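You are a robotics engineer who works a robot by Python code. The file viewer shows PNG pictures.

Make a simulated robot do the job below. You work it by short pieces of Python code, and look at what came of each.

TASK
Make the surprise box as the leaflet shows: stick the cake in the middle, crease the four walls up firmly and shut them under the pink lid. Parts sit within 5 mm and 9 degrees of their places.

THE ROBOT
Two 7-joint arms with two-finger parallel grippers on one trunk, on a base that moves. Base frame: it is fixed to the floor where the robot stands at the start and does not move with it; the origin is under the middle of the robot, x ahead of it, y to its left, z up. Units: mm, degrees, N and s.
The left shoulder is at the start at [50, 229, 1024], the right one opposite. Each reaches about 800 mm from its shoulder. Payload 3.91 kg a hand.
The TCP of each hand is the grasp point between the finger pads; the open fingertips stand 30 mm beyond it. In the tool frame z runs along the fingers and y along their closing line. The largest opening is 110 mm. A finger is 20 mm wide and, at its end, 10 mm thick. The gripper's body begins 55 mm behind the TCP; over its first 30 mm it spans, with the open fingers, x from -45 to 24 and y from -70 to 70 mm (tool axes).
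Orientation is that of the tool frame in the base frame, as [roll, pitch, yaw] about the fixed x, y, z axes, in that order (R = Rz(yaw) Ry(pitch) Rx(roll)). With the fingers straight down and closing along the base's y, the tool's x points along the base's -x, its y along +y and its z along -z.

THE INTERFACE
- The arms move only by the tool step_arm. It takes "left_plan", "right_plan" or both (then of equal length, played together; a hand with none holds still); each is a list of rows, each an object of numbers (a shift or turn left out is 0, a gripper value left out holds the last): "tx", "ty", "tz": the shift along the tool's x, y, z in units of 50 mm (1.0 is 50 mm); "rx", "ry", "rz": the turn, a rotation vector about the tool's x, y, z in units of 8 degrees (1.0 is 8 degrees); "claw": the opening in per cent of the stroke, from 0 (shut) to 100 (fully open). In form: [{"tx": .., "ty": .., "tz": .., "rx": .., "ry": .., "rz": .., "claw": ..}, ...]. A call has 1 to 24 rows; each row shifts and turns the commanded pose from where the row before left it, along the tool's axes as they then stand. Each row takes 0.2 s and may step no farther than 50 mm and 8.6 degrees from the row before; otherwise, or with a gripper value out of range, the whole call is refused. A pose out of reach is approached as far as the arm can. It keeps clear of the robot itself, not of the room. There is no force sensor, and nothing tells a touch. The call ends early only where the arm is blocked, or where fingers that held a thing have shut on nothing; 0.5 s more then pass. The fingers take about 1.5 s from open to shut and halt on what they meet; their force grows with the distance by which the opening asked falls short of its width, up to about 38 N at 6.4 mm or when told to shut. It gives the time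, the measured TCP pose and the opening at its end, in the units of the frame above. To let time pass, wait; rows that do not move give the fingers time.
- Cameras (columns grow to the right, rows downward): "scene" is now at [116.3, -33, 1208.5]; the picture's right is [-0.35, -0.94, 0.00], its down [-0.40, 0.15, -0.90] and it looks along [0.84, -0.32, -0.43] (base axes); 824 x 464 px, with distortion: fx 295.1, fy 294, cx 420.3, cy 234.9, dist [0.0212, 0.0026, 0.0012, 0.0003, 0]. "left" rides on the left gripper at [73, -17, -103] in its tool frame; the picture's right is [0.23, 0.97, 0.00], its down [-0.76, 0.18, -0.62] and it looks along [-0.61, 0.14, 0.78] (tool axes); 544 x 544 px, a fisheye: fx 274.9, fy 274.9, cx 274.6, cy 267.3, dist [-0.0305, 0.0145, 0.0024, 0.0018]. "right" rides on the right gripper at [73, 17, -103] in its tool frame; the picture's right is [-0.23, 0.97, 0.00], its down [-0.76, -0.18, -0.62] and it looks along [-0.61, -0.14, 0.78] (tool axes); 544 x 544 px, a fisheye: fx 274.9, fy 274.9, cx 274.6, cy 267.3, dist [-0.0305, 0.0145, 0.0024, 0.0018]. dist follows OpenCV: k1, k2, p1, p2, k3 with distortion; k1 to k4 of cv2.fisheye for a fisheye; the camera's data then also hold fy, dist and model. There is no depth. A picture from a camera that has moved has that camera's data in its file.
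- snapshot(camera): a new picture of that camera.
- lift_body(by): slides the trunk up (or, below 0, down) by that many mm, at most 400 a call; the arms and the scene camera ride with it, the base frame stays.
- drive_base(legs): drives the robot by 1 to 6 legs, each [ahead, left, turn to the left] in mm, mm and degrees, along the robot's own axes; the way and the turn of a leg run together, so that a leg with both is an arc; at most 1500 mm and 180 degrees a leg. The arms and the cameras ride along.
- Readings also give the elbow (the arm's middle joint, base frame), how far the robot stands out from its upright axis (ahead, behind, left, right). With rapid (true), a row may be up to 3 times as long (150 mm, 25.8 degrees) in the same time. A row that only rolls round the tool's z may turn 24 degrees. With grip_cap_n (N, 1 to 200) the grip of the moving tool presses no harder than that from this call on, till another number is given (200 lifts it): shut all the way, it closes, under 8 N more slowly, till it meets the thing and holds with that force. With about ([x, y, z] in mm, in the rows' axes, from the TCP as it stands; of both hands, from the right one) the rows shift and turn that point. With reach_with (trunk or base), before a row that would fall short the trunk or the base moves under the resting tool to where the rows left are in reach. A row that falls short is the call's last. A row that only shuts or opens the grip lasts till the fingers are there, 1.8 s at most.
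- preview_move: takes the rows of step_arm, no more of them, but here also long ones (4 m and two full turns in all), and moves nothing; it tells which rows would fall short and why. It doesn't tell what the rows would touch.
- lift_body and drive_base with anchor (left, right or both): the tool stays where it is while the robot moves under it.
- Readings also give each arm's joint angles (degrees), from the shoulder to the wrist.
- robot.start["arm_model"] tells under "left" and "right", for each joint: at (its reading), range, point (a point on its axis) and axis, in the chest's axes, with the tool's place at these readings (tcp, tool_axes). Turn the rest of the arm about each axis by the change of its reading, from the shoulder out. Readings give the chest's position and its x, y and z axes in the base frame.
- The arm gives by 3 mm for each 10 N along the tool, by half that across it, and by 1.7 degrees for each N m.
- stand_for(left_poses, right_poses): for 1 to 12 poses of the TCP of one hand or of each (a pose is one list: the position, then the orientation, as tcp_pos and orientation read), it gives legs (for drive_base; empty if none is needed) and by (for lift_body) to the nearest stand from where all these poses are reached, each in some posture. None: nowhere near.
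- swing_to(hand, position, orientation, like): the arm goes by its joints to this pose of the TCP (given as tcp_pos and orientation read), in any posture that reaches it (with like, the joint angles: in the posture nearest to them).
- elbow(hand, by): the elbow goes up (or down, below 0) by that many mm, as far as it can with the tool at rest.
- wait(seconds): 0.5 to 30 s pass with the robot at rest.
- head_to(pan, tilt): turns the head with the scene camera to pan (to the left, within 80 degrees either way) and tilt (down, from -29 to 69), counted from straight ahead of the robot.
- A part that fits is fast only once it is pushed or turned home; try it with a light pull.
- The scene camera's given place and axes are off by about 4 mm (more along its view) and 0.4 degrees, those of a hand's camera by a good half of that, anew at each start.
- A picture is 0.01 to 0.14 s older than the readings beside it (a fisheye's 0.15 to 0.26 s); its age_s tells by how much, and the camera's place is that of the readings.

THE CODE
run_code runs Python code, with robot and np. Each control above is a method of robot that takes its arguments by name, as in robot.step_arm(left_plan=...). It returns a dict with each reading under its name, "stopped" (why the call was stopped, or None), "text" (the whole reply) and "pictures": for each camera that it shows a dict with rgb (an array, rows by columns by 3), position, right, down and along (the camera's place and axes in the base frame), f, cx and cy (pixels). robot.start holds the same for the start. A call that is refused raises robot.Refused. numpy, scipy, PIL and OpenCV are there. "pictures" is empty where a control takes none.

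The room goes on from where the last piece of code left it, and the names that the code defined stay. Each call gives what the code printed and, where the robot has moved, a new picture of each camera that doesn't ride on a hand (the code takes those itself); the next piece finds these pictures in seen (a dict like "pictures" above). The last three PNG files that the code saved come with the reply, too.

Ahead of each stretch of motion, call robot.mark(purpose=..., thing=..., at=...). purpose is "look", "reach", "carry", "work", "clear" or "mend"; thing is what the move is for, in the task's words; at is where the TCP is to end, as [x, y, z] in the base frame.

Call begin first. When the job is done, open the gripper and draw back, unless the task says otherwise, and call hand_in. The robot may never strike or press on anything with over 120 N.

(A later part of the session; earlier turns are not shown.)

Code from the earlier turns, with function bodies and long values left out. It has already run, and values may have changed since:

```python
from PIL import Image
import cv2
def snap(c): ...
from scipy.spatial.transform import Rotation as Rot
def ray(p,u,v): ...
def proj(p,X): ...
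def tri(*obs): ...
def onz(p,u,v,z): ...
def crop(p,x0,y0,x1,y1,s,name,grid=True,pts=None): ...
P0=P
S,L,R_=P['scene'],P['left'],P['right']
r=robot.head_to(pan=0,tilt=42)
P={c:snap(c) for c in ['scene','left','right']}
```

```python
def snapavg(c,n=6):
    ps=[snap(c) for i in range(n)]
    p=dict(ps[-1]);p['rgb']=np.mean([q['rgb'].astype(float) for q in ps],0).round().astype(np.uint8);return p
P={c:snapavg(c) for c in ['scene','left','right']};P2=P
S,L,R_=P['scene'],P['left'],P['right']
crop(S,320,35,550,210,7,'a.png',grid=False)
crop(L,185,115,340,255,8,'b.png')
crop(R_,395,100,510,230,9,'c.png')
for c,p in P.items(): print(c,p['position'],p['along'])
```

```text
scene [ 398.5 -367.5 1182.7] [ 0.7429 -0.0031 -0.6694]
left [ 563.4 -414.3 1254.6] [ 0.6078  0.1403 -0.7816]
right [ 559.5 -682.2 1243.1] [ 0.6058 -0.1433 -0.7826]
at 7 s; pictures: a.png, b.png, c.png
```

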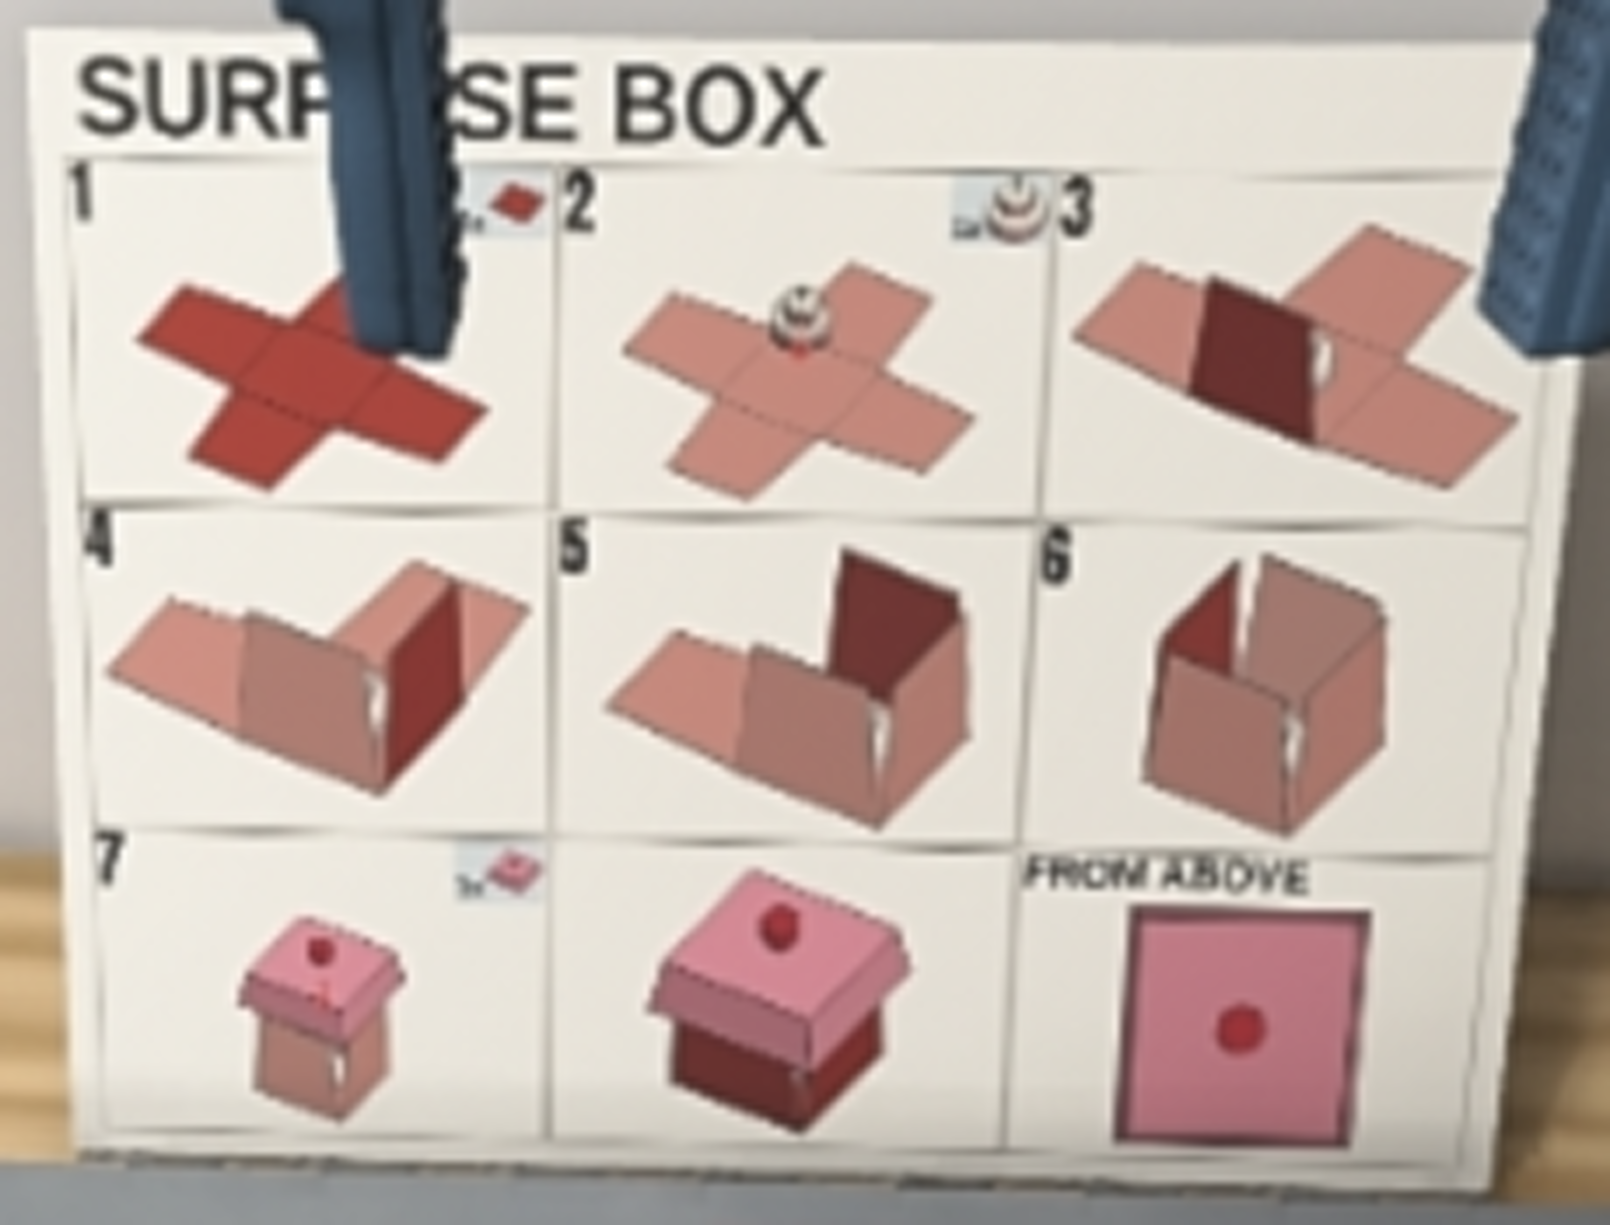

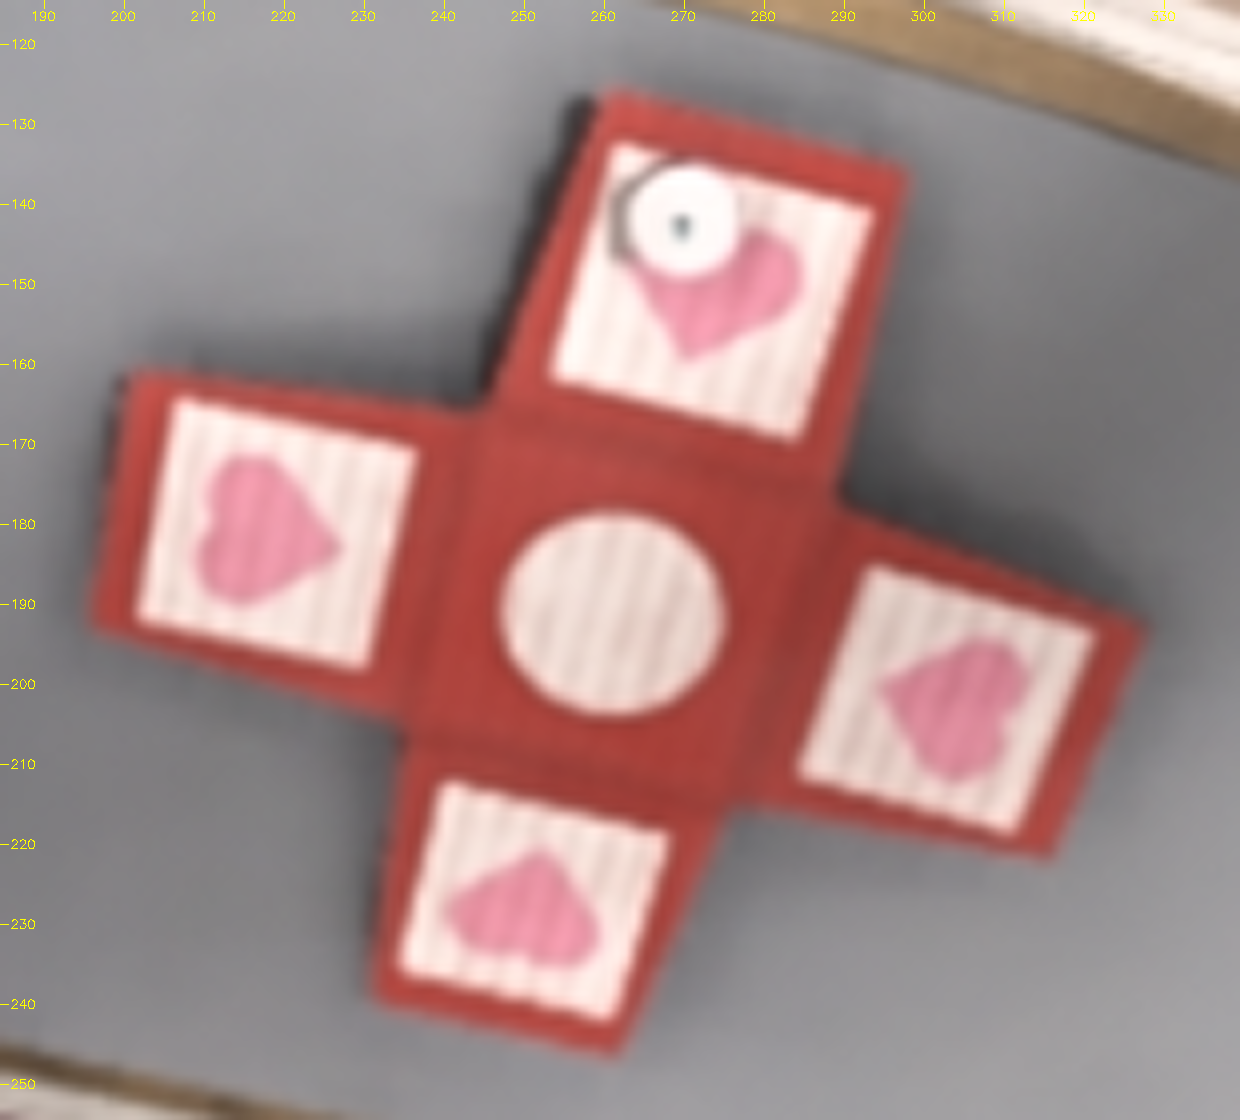

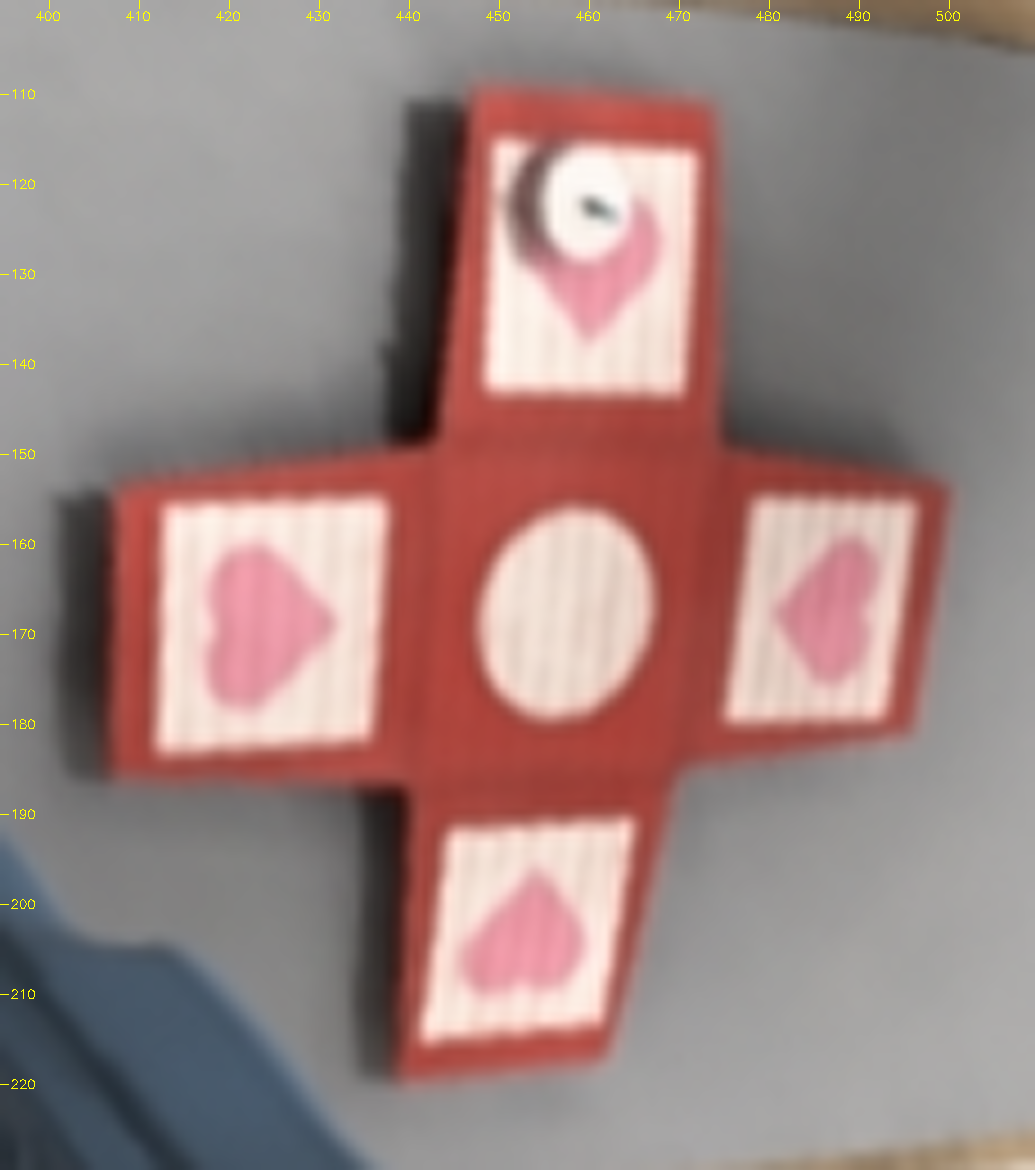

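```python
from scipy.optimize import least_squares
from scipy.ndimage import map_coordinates
def edgefit(p,a,b,ch,w=2.2,n=14,lo=.15,hi=.85):
    a=np.array(a,float);b=np.array(b,float);t=(b-a)/np.linalg.norm(b-a);nn=np.array([-t[1],t[0]])
    im=ch(p['rgb'].astype(float));pts=[]
    s=np.linspace(-w,w,45)
    for f in np.linspace(lo,hi,n):
        c=a+(b-a)*f;q=c+s[:,None]*nn
        v=map_coordinates(im,[q[:,1],q[:,0]],order=3)
        g=np.abs(np.gradient(v));g=np.clip(g-.5*g.max(),0,None)
        pts.append(c+nn*(g@s)/g.sum())
    pts=np.array(pts);m=pts.mean(0);d=np.linalg.svd(pts-m)[2][0]
    return m,d
def quad(p,cs,ch=lambda im:im[...,1]):
    for it in range(2):
        ls=[edgefit(p,cs[i],cs[(i+1)%4],ch) for i in range(4)];out=[]
        for i in range(4):
            (m1,d1),(m2,d2)=ls[i-1],ls[i];t=np.linalg.solve(np.stack([d1,-d2],1),m2-m1);out.append(m1+d1*t[0])
        cs=np.array(out)
    return cs
# corners order: (near,left),(near,right),(far,right),(far,left)
Q={'near':{'S':[(417.5,297),(452.7,298.5),(451.5,272),(419,271)],'L':[(294,140.5),(261,132),(253.3,161.7),(284.5,169.5)],'R':[(472.3,116),(449.3,114.7),(448.3,143),(470.7,143.5)]},
'right':{'S':[(464.7,262.3),(496.3,263.3),(492,241.7),(462.7,241)],'L':[(236.7,170.5),(206.3,164),(201.5,192),(230.5,198)],'R':[(437.7,154.7),(412.5,155.7),(412,183.7),(436,182)]},
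'far':{'S':[(421.5,231.5),(450,232.3),(449,215),(422.5,214.3)],'L':[(268.3,218.5),(239.7,212),(234,236),(261.3,242)],'R':[(465.3,190.3),(444.3,191.5),(441.3,215.5),(461.7,213.5)]},
'left':{'S':[(375.7,259),(406.3,260),(408.7,239.3),(380,238.3)],'L':[(321.5,193.5),(293,185),(284,211.5),(311.5,218.7)],'R':[(496.5,155),(478.3,154.7),(475.3,179.7),(493,179.5)]}}
cam={'S':S,'L':L,'R':R_}
for k in Q:
    for c in 'SLR': Q[k][c]=quad(cam[c],Q[k][c])
    for i in range(4): print(k,i,tri(*[(cam[c],*Q[k][c][i]) for c in 'SLR']))
print('centre',tri((S,435.5,250.4),(L,261.1,191.1),(R_,457.5,167.7)))
print('cake top',tri((S,441.7,288.7),(L,269.8,142),(R_,459.7,122.3)))
print('candle top',tri((S,442,283.5),(L,269.8,143),(R_,463.5,123.5)))
for n,o in {'nl':[(413.5,303),(298.7,135.7),(474.3,111)],'nr':[(456.2,304.7),(260,125),(447,108.7)],'rn':[(503.3,265.7),(201,160.7),(407,153.7)],'rf':[(497.3,240.3),(195.3,193.3),(406.3,186.3)],'ln':[(369,260.7),(328,192.7),(500.3,153.3)],'lf':[(374.7,236.3),(316.3,222),(496,181)],'c_nl':[(412.3,266),(289.3,177.3),(474.7,149)],'c_nr':[(458,267.7),(245.3,165.7),(443.3,148.7)],'c_fr':[(456,236.7),(235,205.3),(440,187)],'c_fl':[(415.3,235.5),(276,215),(470,185)]}.items():
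    print(n,tri(*[(cam[c],*uv) for c,uv in zip('SLR',o)]))
crop(S,210,220,305,295,12,'a.png');crop(L,375,190,450,260,12,'b.png')
```

```text
near 0 (array([ 638.4, -366.5,  847.1]), [3.2, 2.7, 5.2])
near 1 (array([ 638.6, -415.3,  848.9]), [3.6, 2.1, 4.4])
near 2 (array([ 686. , -417.5,  844.8]), [3.9, 2.7, 5.3])
near 3 (array([ 687.5, -368.8,  846.5]), [3.0, 2.8, 4.9])
right 0 (array([ 705.1, -439.7,  845.9]), [3.5, 2.7, 4.9])
right 1 (array([ 703.1, -488.1,  845.4]), [4.0, 2.9, 5.2])
right 2 (array([ 752.1, -490.3,  845.1]), [3.8, 3.1, 4.9])
right 3 (array([ 754.2, -442.1,  845.5]), [3.2, 3.2, 4.8])
far 0 (array([ 778.2, -373.3,  846.3]), [2.8, 3.4, 5.1])
far 1 (array([ 776.4, -422.1,  845.2]), [3.1, 3.4, 4.9])
far 2 (array([ 824.6, -424.6,  845. ]), [3.1, 3.7, 5.0])
far 3 (array([ 827. , -375.9,  845.5]), [2.6, 3.6, 4.9])
left 0 (array([ 711.9, -301.1,  846.8]), [2.7, 3.1, 5.1])
left 1 (array([ 709.3, -349. ,  847. ]), [3.3, 2.9, 5.2])
left 2 (array([ 758.6, -351.3,  846.3]), [3.0, 3.3, 5.1])
left 3 (array([ 760.7, -303.6,  846.7]), [2.5, 3.4, 5.0])
centre (array([ 731.8, -395.6,  845.6]), [3.3, 2.9, 5.0])
cake top (array([ 647.7, -400.2,  855.2]), [3.4, 2.4, 4.7])
candle top (array([ 647.1, -400.2,  866.6]), [3.8, 2.0, 4.7])
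nl (array([ 629.9, -361.4,  847. ]), [3.5, 2.3, 5.1])
nr (array([ 626.8, -419.3,  846.8]), [4.2, 2.4, 5.3])
rn (array([ 699. , -498.1,  844.7]), [3.9, 2.5, 5.0])
rf (array([ 756.9, -500.8,  844.1]), [3.9, 3.2, 5.0])
ln (array([ 707.8, -291.6,  847.6]), [2.8, 2.9, 5.1])
lf (array([ 764.8, -293.8,  847. ]), [2.6, 3.2, 5.2])
c_nl (array([ 698.2, -358.3,  846.3]), [2.6, 2.9, 4.8])
c_nr (array([ 694.8, -428.1,  845.5]), [3.3, 2.6, 4.7])
c_fr (array([ 765.9, -432.1,  844.6]), [3.3, 3.3, 4.8])
c_fl (array([ 768.2, -362.6,  845.8]), [2.7, 3.4, 4.9])
at 7 s; pictures: a.png, b.png
```

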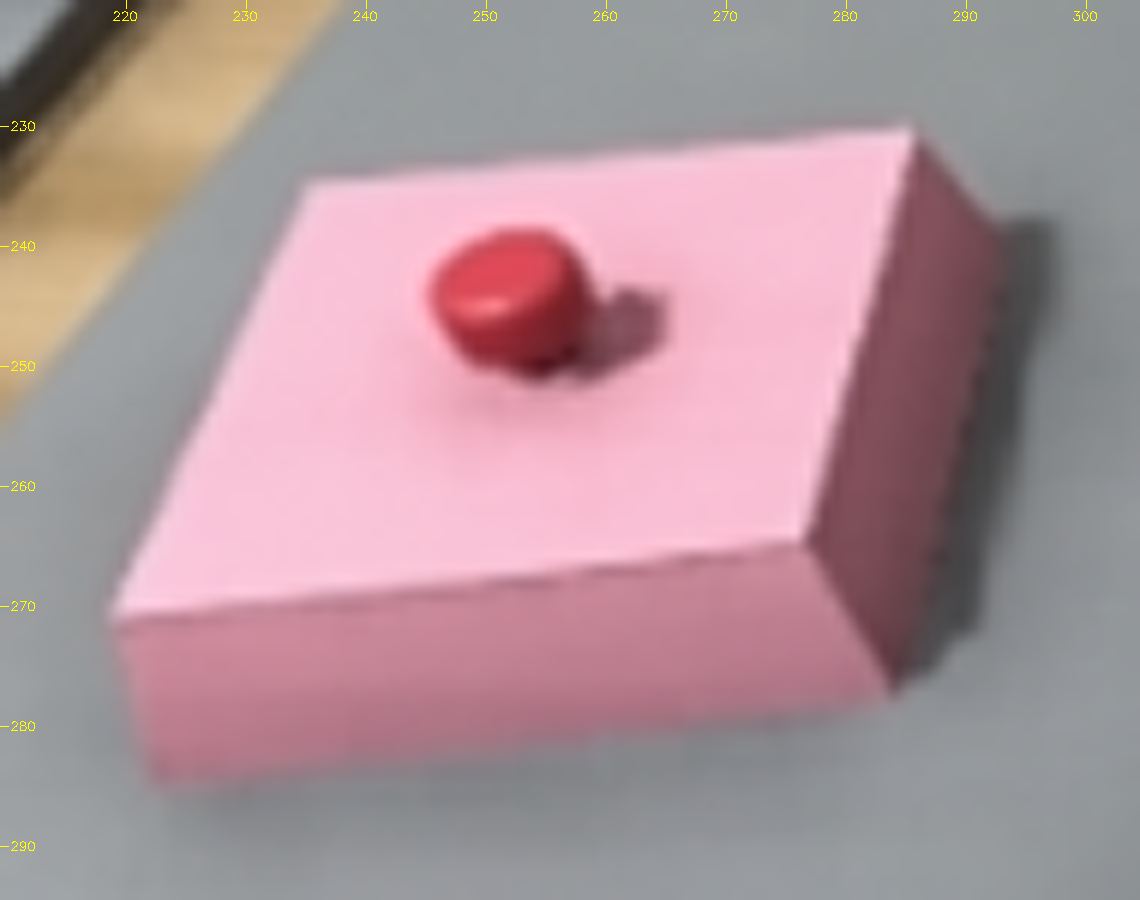

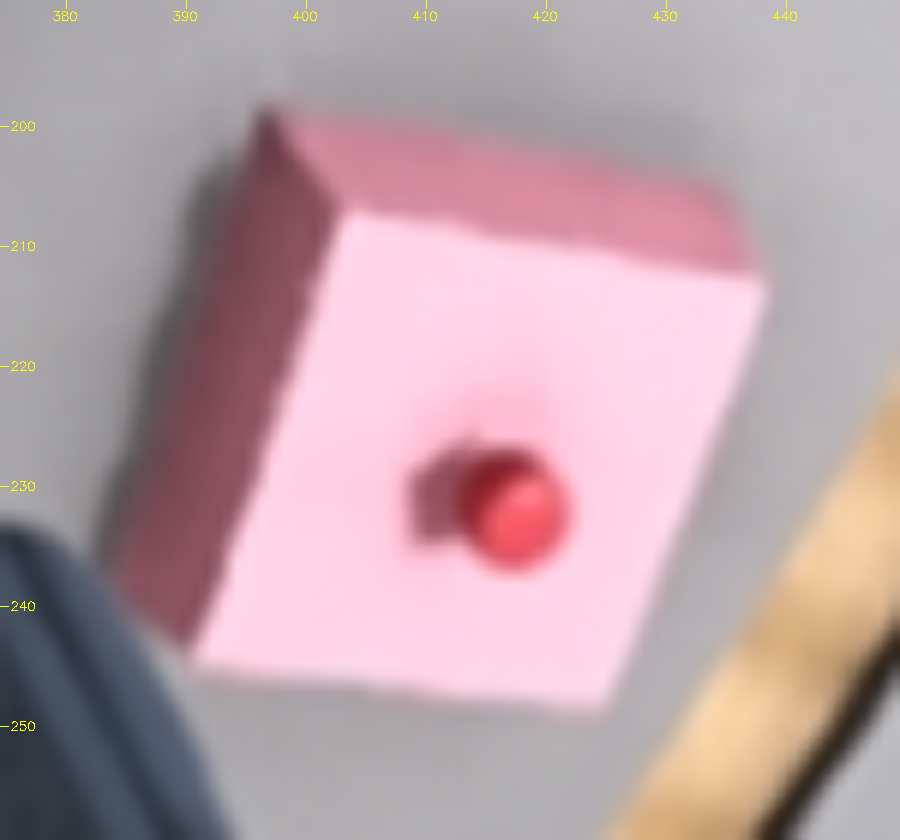

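```python
st=r
def pose(st,h): return np.array(st[h+'_tcp_pos'],float),Rot.from_euler('xyz',st[h+'_orientation'],degrees=True).as_matrix()
def tips(st,h):
    p,Rm=pose(st,h);g=st[h+'_finger_gap']/2
    return np.array([p+Rm@np.array([x,s*y,30]) for s in(-1,1) for x in(-10,10) for y in (g,g+10)])
st=robot.snapshot(camera='scene');print(st['text']); st2=st
def multi(specs,name):
    ims=[]
    for sp in specs:
        crop(*sp[:6],'_t.bmp',pts=sp[6] if len(sp)>6 else None);ims.append(np.array(Image.open('_t.bmp')))
    H=max(i.shape[0] for i in ims)
    Image.fromarray(np.hstack([np.pad(i,((0,H-i.shape[0]),(0,4),(0,0))) for i in ims])).save(name)
if 'left_tcp_pos' not in st: st=r;st2=r
multi([(L,125,170,195,240,10,tips(st,'left')),(L,340,215,410,285,10,tips(st,'left'))],'a.png')
multi([(R_,135,210,205,280,10,tips(st,'right')),(R_,355,165,425,235,10,tips(st,'right'))],'b.png')
multi([(S,345,0,405,100,8,tips(st,'left')),(S,520,0,590,100,8,tips(st,'left')),(S,754,20,824,110,8,tips(st,'right'))],'c.png')
```

```text
taken
at 7 s; pictures: a.png, b.png, c.png
```

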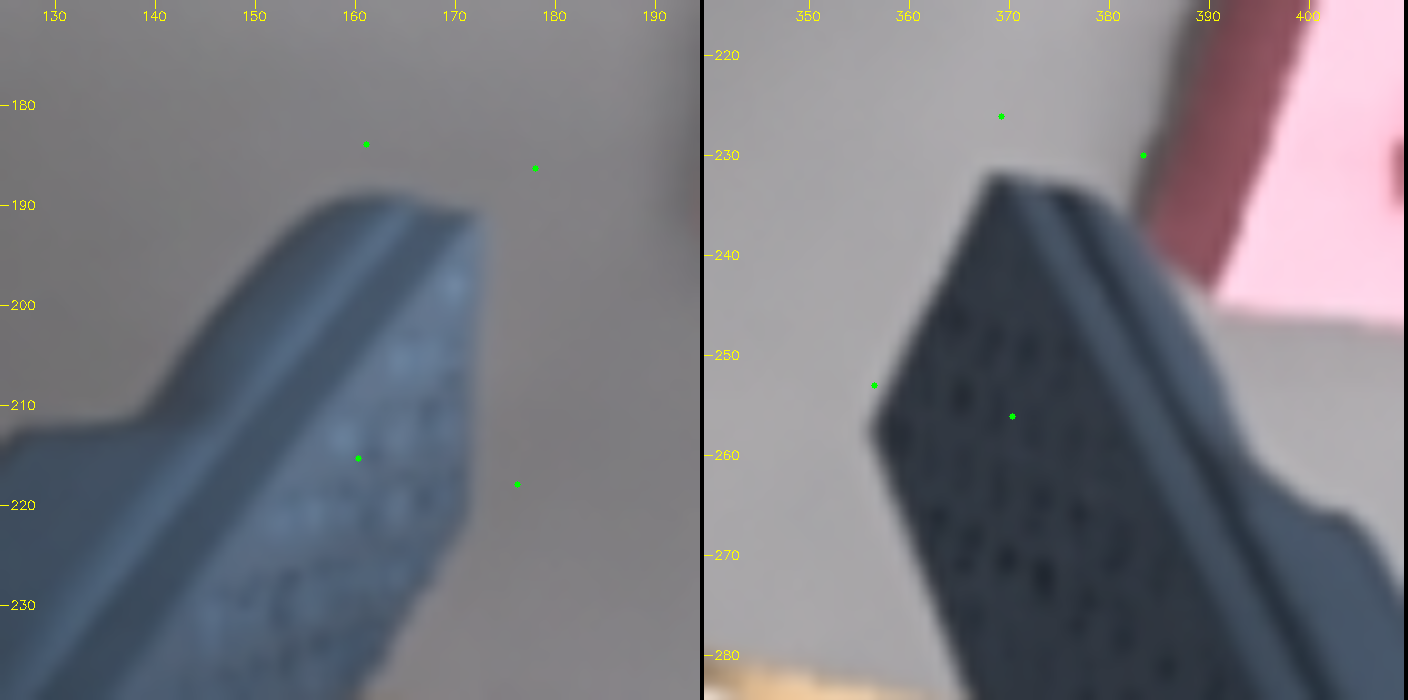

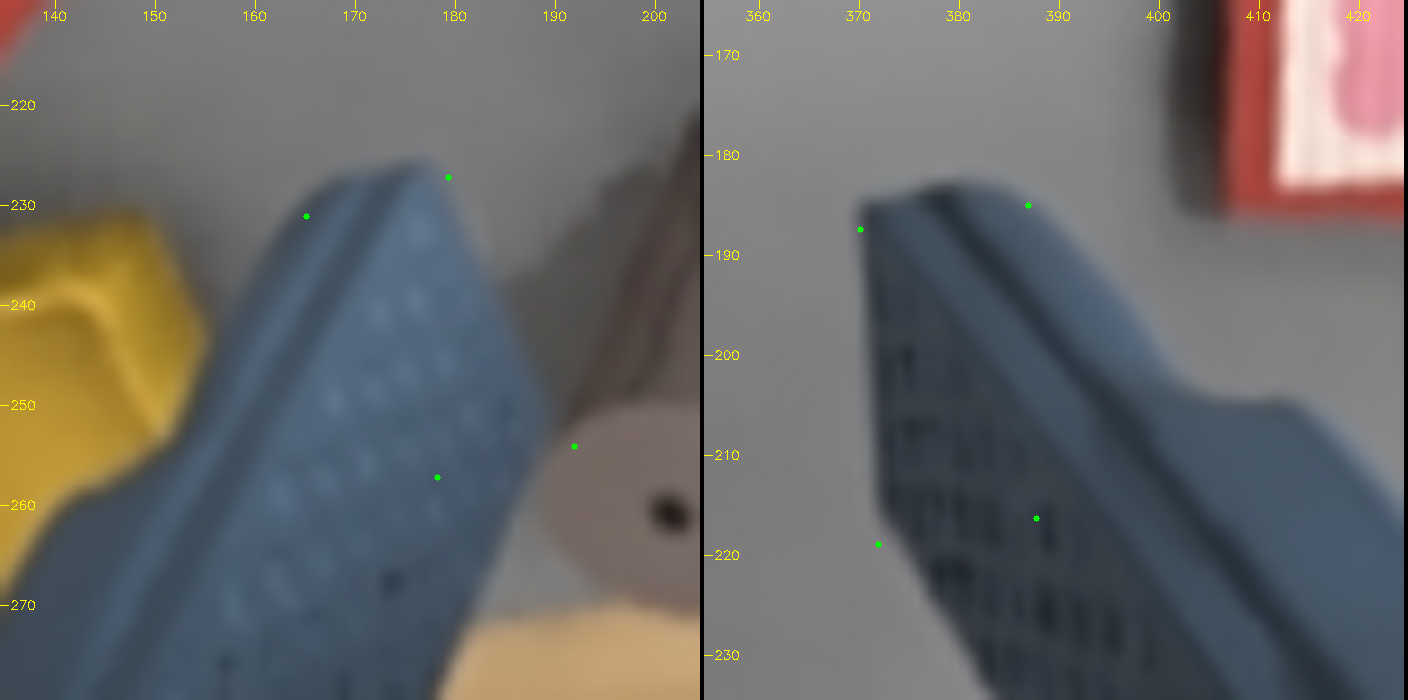

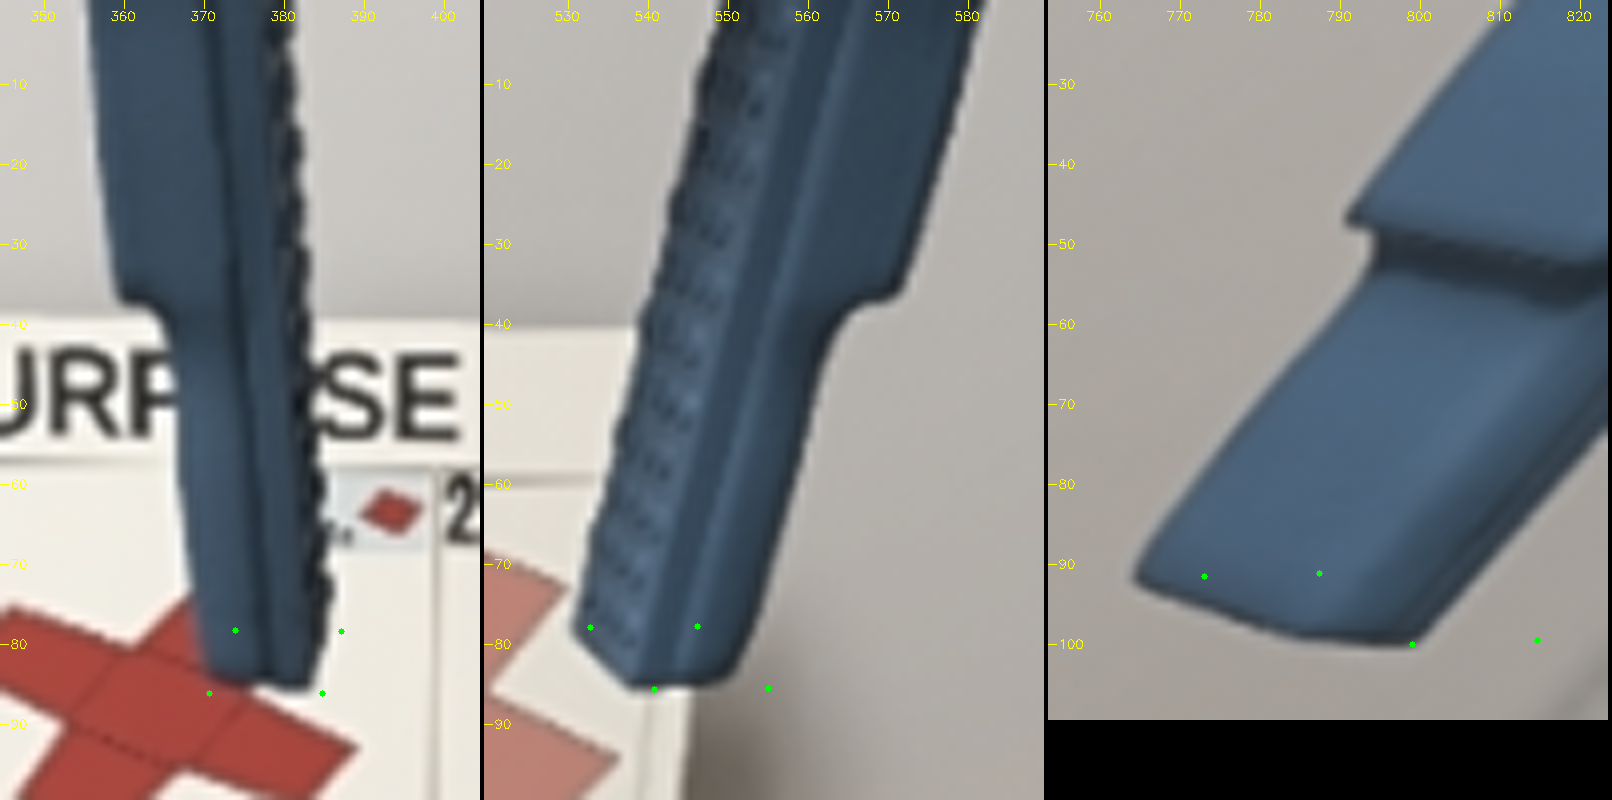

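```python
def patches(lst,name,h=11,s=12):
    rows=[]
    for row in lst:
        ims=[]
        for p,u,v in row:
            M=np.array([[1/s,0,u-h],[0,1/s,v-h]])
            im=cv2.warpAffine(p['rgb'],M,(2*h*s,2*h*s),flags=cv2.INTER_CUBIC|cv2.WARP_INVERSE_MAP)
            cv2.circle(im,(h*s,h*s),2,(0,255,0),-1);cv2.putText(im,f'{u:.1f},{v:.1f}',(4,14),0,.45,(255,255,0),1)
            ims.append(np.pad(im,((0,4),(0,4),(0,0))))
        rows.append(np.hstack(ims))
    W=max(i.shape[1] for i in rows)
    Image.fromarray(np.vstack([np.pad(i,((0,0),(0,W-i.shape[1]),(0,0))) for i in rows])).save(name)
patches([[(S,720,337),(L,75,91),(R_,231,117),(S,624,209),(L,78,222),(R_,267,259)],
[(S,752,330),(L,57,97),(R_,205.5,129),(S,647,213),(L,64,215),(R_,243.5,259)],
[(S,166,312),(L,462,193),(S,132,304),(L,476,210),(S,230,201),(L,423,290)],
[(S,331,200),(L,343.5,284),(R_,513,229.5),(S,533,206),(L,160,242),(R_,354,250)]],'a.png')
```

```text
at 7 s; pictures: a.png
```

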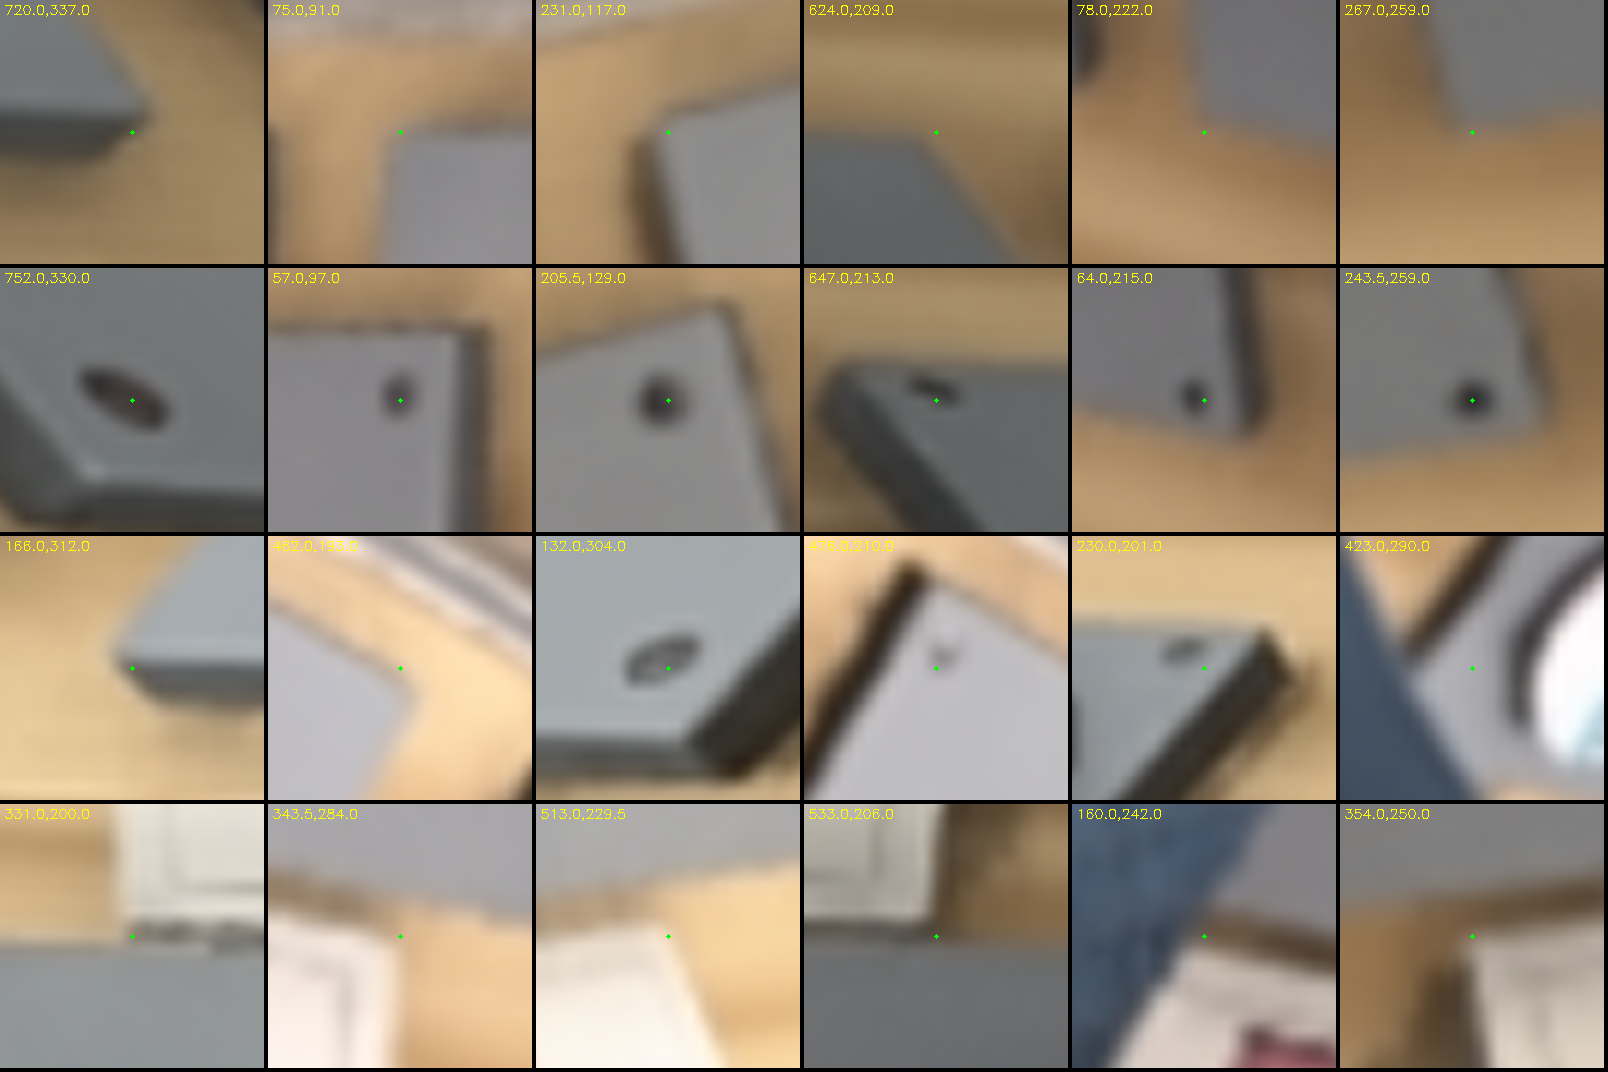

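```python
PICS={'S':('scene',S),'L':('left',L),'R':('right',R_)}
OBS={}  # name -> list of (pic,u,v,sigma)
def ob(n,s=.4,**k):
    for c,uv in k.items(): OBS.setdefault(n,[]).append((c,uv[0],uv[1],s))
for k in Q:
    for i in range(4):
        if k=='near' and i<2: continue
        ob(f'B_{k}{i}',.25,**{c:Q[k][c][i] for c in 'SLR'})
ob('B_c',S=(435.5,250.4),L=(261.1,191.1),R=(457.5,167.7))
for n,o in {'nl':[(413.5,303),(298.7,135.7),(474.3,111)],'nr':[(456.2,304.7),(260,125),(447,108.7)],'rn':[(503.3,265.7),(201,160.7),(407,153.7)],'rf':[(497.3,240.3),(195.3,193.3),(406.3,186.3)],'ln':[(369,260.7),(328,192.7),(500.3,153.3)],'lf':[(374.7,236.3),(316.3,222),(496,181)]}.items(): ob('e_'+n,.6,**dict(zip('SLR',o)))
ob('e_fl',.6,L=(262,247),R=(462,217.3));ob('e_fr',.6,L=(230.3,239.7),R=(438.3,220))
ob('M_nr',.6,S=(721.7,335.6),L=(74.1,91),R=(229.9,115.5))
ob('M_fr',.6,S=(623,209.4),L=(78,220.7),R=(265.6,259.3))
ob('M_nl',.6,S=(164,311),L=(463.5,195))
ob('s1',.3,S=(751.4,329.9),L=(56.9,96.6),R=(205,129));ob('s2',.3,S=(646.8,212.1),L=(63.1,214.8),R=(243.5,258.9));ob('s3',.4,S=(131.5,303.3),L=(476.6,208.8))
ob('leaf_bl',.6,S=(330,198.7),L=(343.3,284.2),R=(512.7,228.5));ob('leaf_br',.6,S=(532.5,204.7),R=(353.7,249.9))
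ob('cake',S=(441.7,288.7),L=(269.8,142),R=(459.7,122.3))
ob('T_nl',S=(218.5,271),L=(438.7,213));ob('T_nr',S=(276.7,264.5),L=(403,206.7));ob('T_fr',S=(285.8,230),L=(390.3,245));ob('T_fl',S=(235,234.7),L=(424.7,249))
ob('M_lidnr',S=(284,277.5),L=(396.3,197.7));ob('M_lidnl',.6,S=(222.2,285),L=(434.7,205))
ob('knob',S=(251,242),L=(418,233))
FING=[('L','left',st2,(10,-55,30),173.3,190.5),('L','left',st2,(-10,-55,30),171.5,221.5),('L','left',st2,(10,55,30),368,231.3),('L','left',st2,(-10,55,30),355.7,257.5),
('R','right',st2,(10,-55,30),177.3,224.8),('R','right',st2,(-10,-55,30),189.7,251.3),('R','right',st2,(10,55,30),370,184.8),('R','right',st2,(-10,55,30),372,215.5),
('S','left',st2,(10,55,30),383.2,85.7),('S','left',st2,(10,-55,30),538.3,85.7),('S','left',st2,(-10,-55,30),530.2,78.3)]
def adj(p,e):
    q=dict(p);A=np.stack([p['right'],p['down'],p['along']],1)
    q['position']=p['position']+A@e[:3];B=A@Rot.from_rotvec(np.radians(e[3:])).as_matrix()
    q['right'],q['down'],q['along']=B.T;return q
# nominal mounts
for h,p in (('left',L),('right',R_)):
    t,Rm=pose(st2,h);print(h,Rm.T@(p['position']-t),Rm.T@p['along'],Rm.T@p['right'])
    t,Rm=pose(robot.start,h);p=P0[h];print(h,Rm.T@(p['position']-t),Rm.T@p['along'],Rm.T@p['right'])
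CN=['scene','left','right']
def BA(show=True):
    global MOUNT,PT,CAL,ZS
    names=list(OBS);pk=list(PICS)
    X0=[tri(*[(PICS[c][1],u,v) for c,u,v,s in OBS[n]])[0] for n in names]
    x0=np.concatenate([np.zeros(18+6*len(pk)),[834,846,862],np.ravel(X0)])
    def un(x):
        m=dict(zip(CN,x[:18].reshape(3,6)));e=dict(zip(pk,x[18:18+6*len(pk)].reshape(-1,6)));o=18+6*len(pk)
        return m,e,dict(zip(['M_','B_','T_'],x[o:o+3])),dict(zip(names,x[o+3:].reshape(-1,3)))
    by={c:[(n,u,v,s) for n in names for cc,u,v,s in OBS[n] if cc==c] for c in pk}
    def f(x):
        m,e,zs,pt=un(x);r=[m['scene']/[3,3,5,.3,.3,.3],m['left']/[2,2,3,.2,.2,.2],m['right']/[2,2,3,.2,.2,.2]]
        for c in pk:
            r.append(e[c]/[.5,.5,.5,.08,.08,.08]);q=adj(PICS[c][1],m[PICS[c][0]]+e[c])
            if by[c]:
                a=np.array([o[1:] for o in by[c]]);r.append(((proj(q,[pt[o[0]] for o in by[c]])-a[:,:2])/a[:,2:]).ravel())
        r.append([(pt[n][2]-zs[n[:2]])/.3 for n in names if n[:2] in zs])
        for c,h,s_,tp,u,v in FING:
            t,Rm=pose(s_,h);own=PICS[c][0]==h
            q=adj(PICS[c][1],m[PICS[c][0]]+(0 if own else e[c]));r.append((proj(q,t+Rm@np.array(tp,float))[0]-[u,v])/(.7 if own else 1.))
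        return np.concatenate(r)
    sol=least_squares(f,x0,loss='soft_l1',f_scale=2)
    MOUNT,e,ZS,PT=un(sol.x);CAL={c:adj(PICS[c][1],MOUNT[PICS[c][0]]+e[c]) for c in pk}
    print('rms',np.sqrt(np.mean(sol.fun**2)),ZS);print({k:v.round(2) for k,v in MOUNT.items()});print('fing',sol.fun[-2*len(FING):].round(1))
    if show:
        for n in names: print(n,PT[n].round(1))
BA()
```

```text
left [  71.72511855  -16.14983377 -103.67497402] [-0.60866978  0.14242076  0.78053886] [ 2.27401500e-01  9.73812156e-01 -3.03110174e-04]
left [  72.7  -17.2 -102.7] [-0.608   0.1409  0.7814] [2.264e-01 9.740e-01 5.000e-04]
right [  71.9582049    16.36738046 -104.0287249 ] [-0.60629652 -0.13981838  0.78284522] [-0.2267015   0.97399596 -0.00159995]
right [  71.64950847   16.85444726 -102.99594916] [-0.605778   -0.14080755  0.78311391] [-2.25401804e-01  9.74294979e-01  7.93864655e-04]
rms 0.39763108143014747 {'M_': np.float64(830.0472782012034), 'B_': np.float64(843.5736825561689), 'T_': np.float64(856.3197787484601)}
{'scene': array([ 0.9 ,  1.88, -3.59, -0.11,  0.14, -0.12]), 'left': array([ 1.9 , -2.47,  2.39,  0.13, -0.05, -0.13]), 'right': array([ 0.66,  0.64,  1.84, -0.29,  0.01,  0.13])}
fing [ 0.1 -0.5  0.6  0.8  0.  -1.2 -0.9  0.2 -0.2 -0.2  0.6  0.7 -0.4 -1.4
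 -0.4  0.4  0.5 -0.6 -1.3 -0.5 -0.8 -0.8]
B_near2 [ 686.5 -417.9  843.4]
B_near3 [ 688.6 -368.8  843.6]
B_right0 [ 706.  -440.1  843.6]
B_right1 [ 703.8 -488.7  843.6]
B_right2 [ 752.8 -491.   843.6]
B_right3 [ 755.2 -442.6  843.6]
B_far0 [ 779.8 -373.4  843.6]
B_far1 [ 777.2 -422.6  843.5]
B_far2 [ 825.5 -425.   843.5]
B_far3 [ 828.2 -376.1  843.5]
B_left0 [ 713.3 -300.6  843.6]
B_left1 [ 710.8 -348.7  843.7]
B_left2 [ 760.  -351.2  843.6]
B_left3 [ 762.4 -303.2  843.6]
B_c [ 732.7 -395.8  843.6]
e_nl [ 630.7 -361.3  844.2]
e_nr [ 627.5 -419.6  844.4]
e_rn [ 699.6 -498.7  843.1]
e_rf [ 757.6 -501.5  842.6]
e_ln [ 709.2 -291.   844.5]
e_lf [ 766.4 -293.4  844. ]
e_fl [ 838.3 -372.4  843.3]
e_fr [ 835.3 -430.7  843.4]
M_nr [ 593.6 -755.1  830. ]
M_fr [ 861.2 -769.4  830. ]
M_nl [630.9 -20.5 830. ]
s1 [ 601.9 -797.2  830.8]
s2 [ 851.5 -810.1  830. ]
s3 [645.8  34.1 827.6]
leaf_bl [ 905.7 -182.8  824.2]
leaf_br [ 883.3 -601.3  824.4]
cake [ 648.5 -400.4  852.8]
T_nl [678.9 -80.5 856.3]
T_nr [ 690.9 -158.8  856.3]
T_fr [ 769.2 -146.2  856.3]
T_fl [757.8 -67.7 856.3]
M_lidnr [ 687.5 -162.8  830.1]
M_lidnl [674.3 -76.6 830.1]
knob [ 723.5 -113.8  871.6]
at 7 s; pictures: none, as the robot has not moved
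```

```python
from scipy.spatial.transform import Slerp
def RE(r,p,y): return Rot.from_euler('xyz',[r,p,y],degrees=True).as_matrix()
ST=st2
CMD={h:list(pose(ST,h))+[110.] for h in('left','right')}
CMD['left'][0]=np.array([635.5,-398.2,1151.]);CMD['right'][0]=np.array([631.8,-699.1,1139.3])
def seg(a,b,n=None,v=38,w=6.5,ease=True):
    d=np.linalg.norm(np.array(b[0])-a[0]);ang=np.degrees(Rot.from_matrix(a[1].T@b[1]).magnitude())
    if n is None: n=max(1,int(np.ceil(max(d/v,ang/w)*(1.15 if ease else 1))))
    sl=Slerp([0,1],Rot.from_matrix([a[1],b[1]]));out=[]
    for i in range(1,n+1):
        t=i/n
        if ease: t=.5*t+.5*(3*t*t-2*t**3)
        t=min(t,1.)
        out.append([a[0]+(np.array(b[0],float)-a[0])*t,sl(t).as_matrix(),a[2]+(b[2]-a[2])*min(1,i/max(1,n*.7))])
    return out
def rows(a,path):
    out=[]
    for b in path:
        t=a[1].T@(b[0]-a[0])/50;rv=np.degrees(Rot.from_matrix(a[1].T@b[1]).as_rotvec())/8
        out.append(dict(tx=float(t[0]),ty=float(t[1]),tz=float(t[2]),rx=float(rv[0]),ry=float(rv[1]),rz=float(rv[2]),claw=float(np.clip(b[2]/1.1,0,100))));a=b
    return out
LOG=[]
def go(left=None,right=None,preview=False,**kw):
    global ST
    pl={h:list(p) for h,p in(('left',left),('right',right)) if p}
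    n=max(len(p) for p in pl.values())
    for h in pl: pl[h]+= [pl[h][-1]]*(n-len(pl[h]))
    a={h+'_plan':rows(CMD[h],p) for h,p in pl.items()}
    if preview:
        r=robot.preview_move(**a);print(r['text']);return r
    r=robot.step_arm(**a,**kw);ST=r
    if r['stopped']: print('STOPPED',r['text'])
    for h,p in pl.items():
        CMD[h]=[np.array(p[-1][0],float),p[-1][1],p[-1][2]];t,Rm=pose(r,h)
        print(h,'at',t,'err',(t-CMD[h][0]).round(1),np.degrees(Rot.from_matrix(Rm@CMD[h][1].T).as_rotvec()).round(1),'gap',r[h+'_finger_gap'],'q',r[h+'_joint angles'])
        LOG.append((h,CMD[h],t,Rm))
    print('t',r['time'],'chest',r['chest position'],[l for l in r['text'].split('\n') if ':' not in l or l.split(':')[0] not in r])
    return r
def cal(p,c): return adj(p,MOUNT[c])
YAW=-2.8
RD=RE(180,0,180+YAW)
tgt=[np.array([648.5,-400.4,910]),RD,48]
path=seg(CMD['left'],tgt)
pv=go(left=path+seg(tgt,[np.array([648.5,-400.4,875]),RD,48],1)+[[np.array([733,-396,890.]),RD,48]],preview=True)
```

```text
every row is in reach
at 7 s; pictures: scene
```

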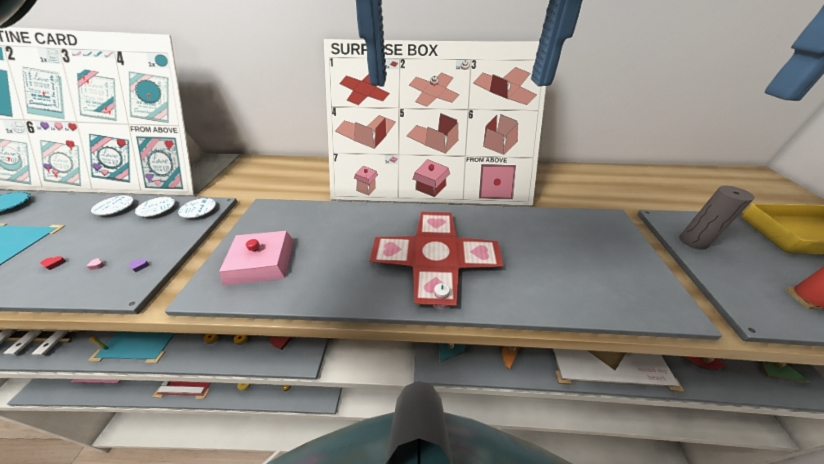

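```python
robot.mark(purpose='reach',thing='cake',at=[648.5,-400.4,875])
r=go(left=path)
L3=snapavg('left',4);R3=snapavg('right',4);st3=r
crop(cal(L3,'left'),110,90,440,370,4,'a.png',pts=[PT[n] for n in PT if n[:2] in('B_','e_','ca')]+list(tips(r,'left')))
crop(cal(R3,'right'),380,60,540,230,6,'b.png',pts=list(tips(r,'left')))
```

```text
left at [ 650.8 -399.7  909.9] err [ 2.3  0.7 -0.1] [ 0.1 -0.1  0. ] gap 47.8 q [109.9, 10.5, -96.6, 101.5, -71.2, 83.6, -93.9]
t 8.5 chest [284.5, -366.8, 1023.6] []
at 9 s; pictures: scene, a.png, b.png
```

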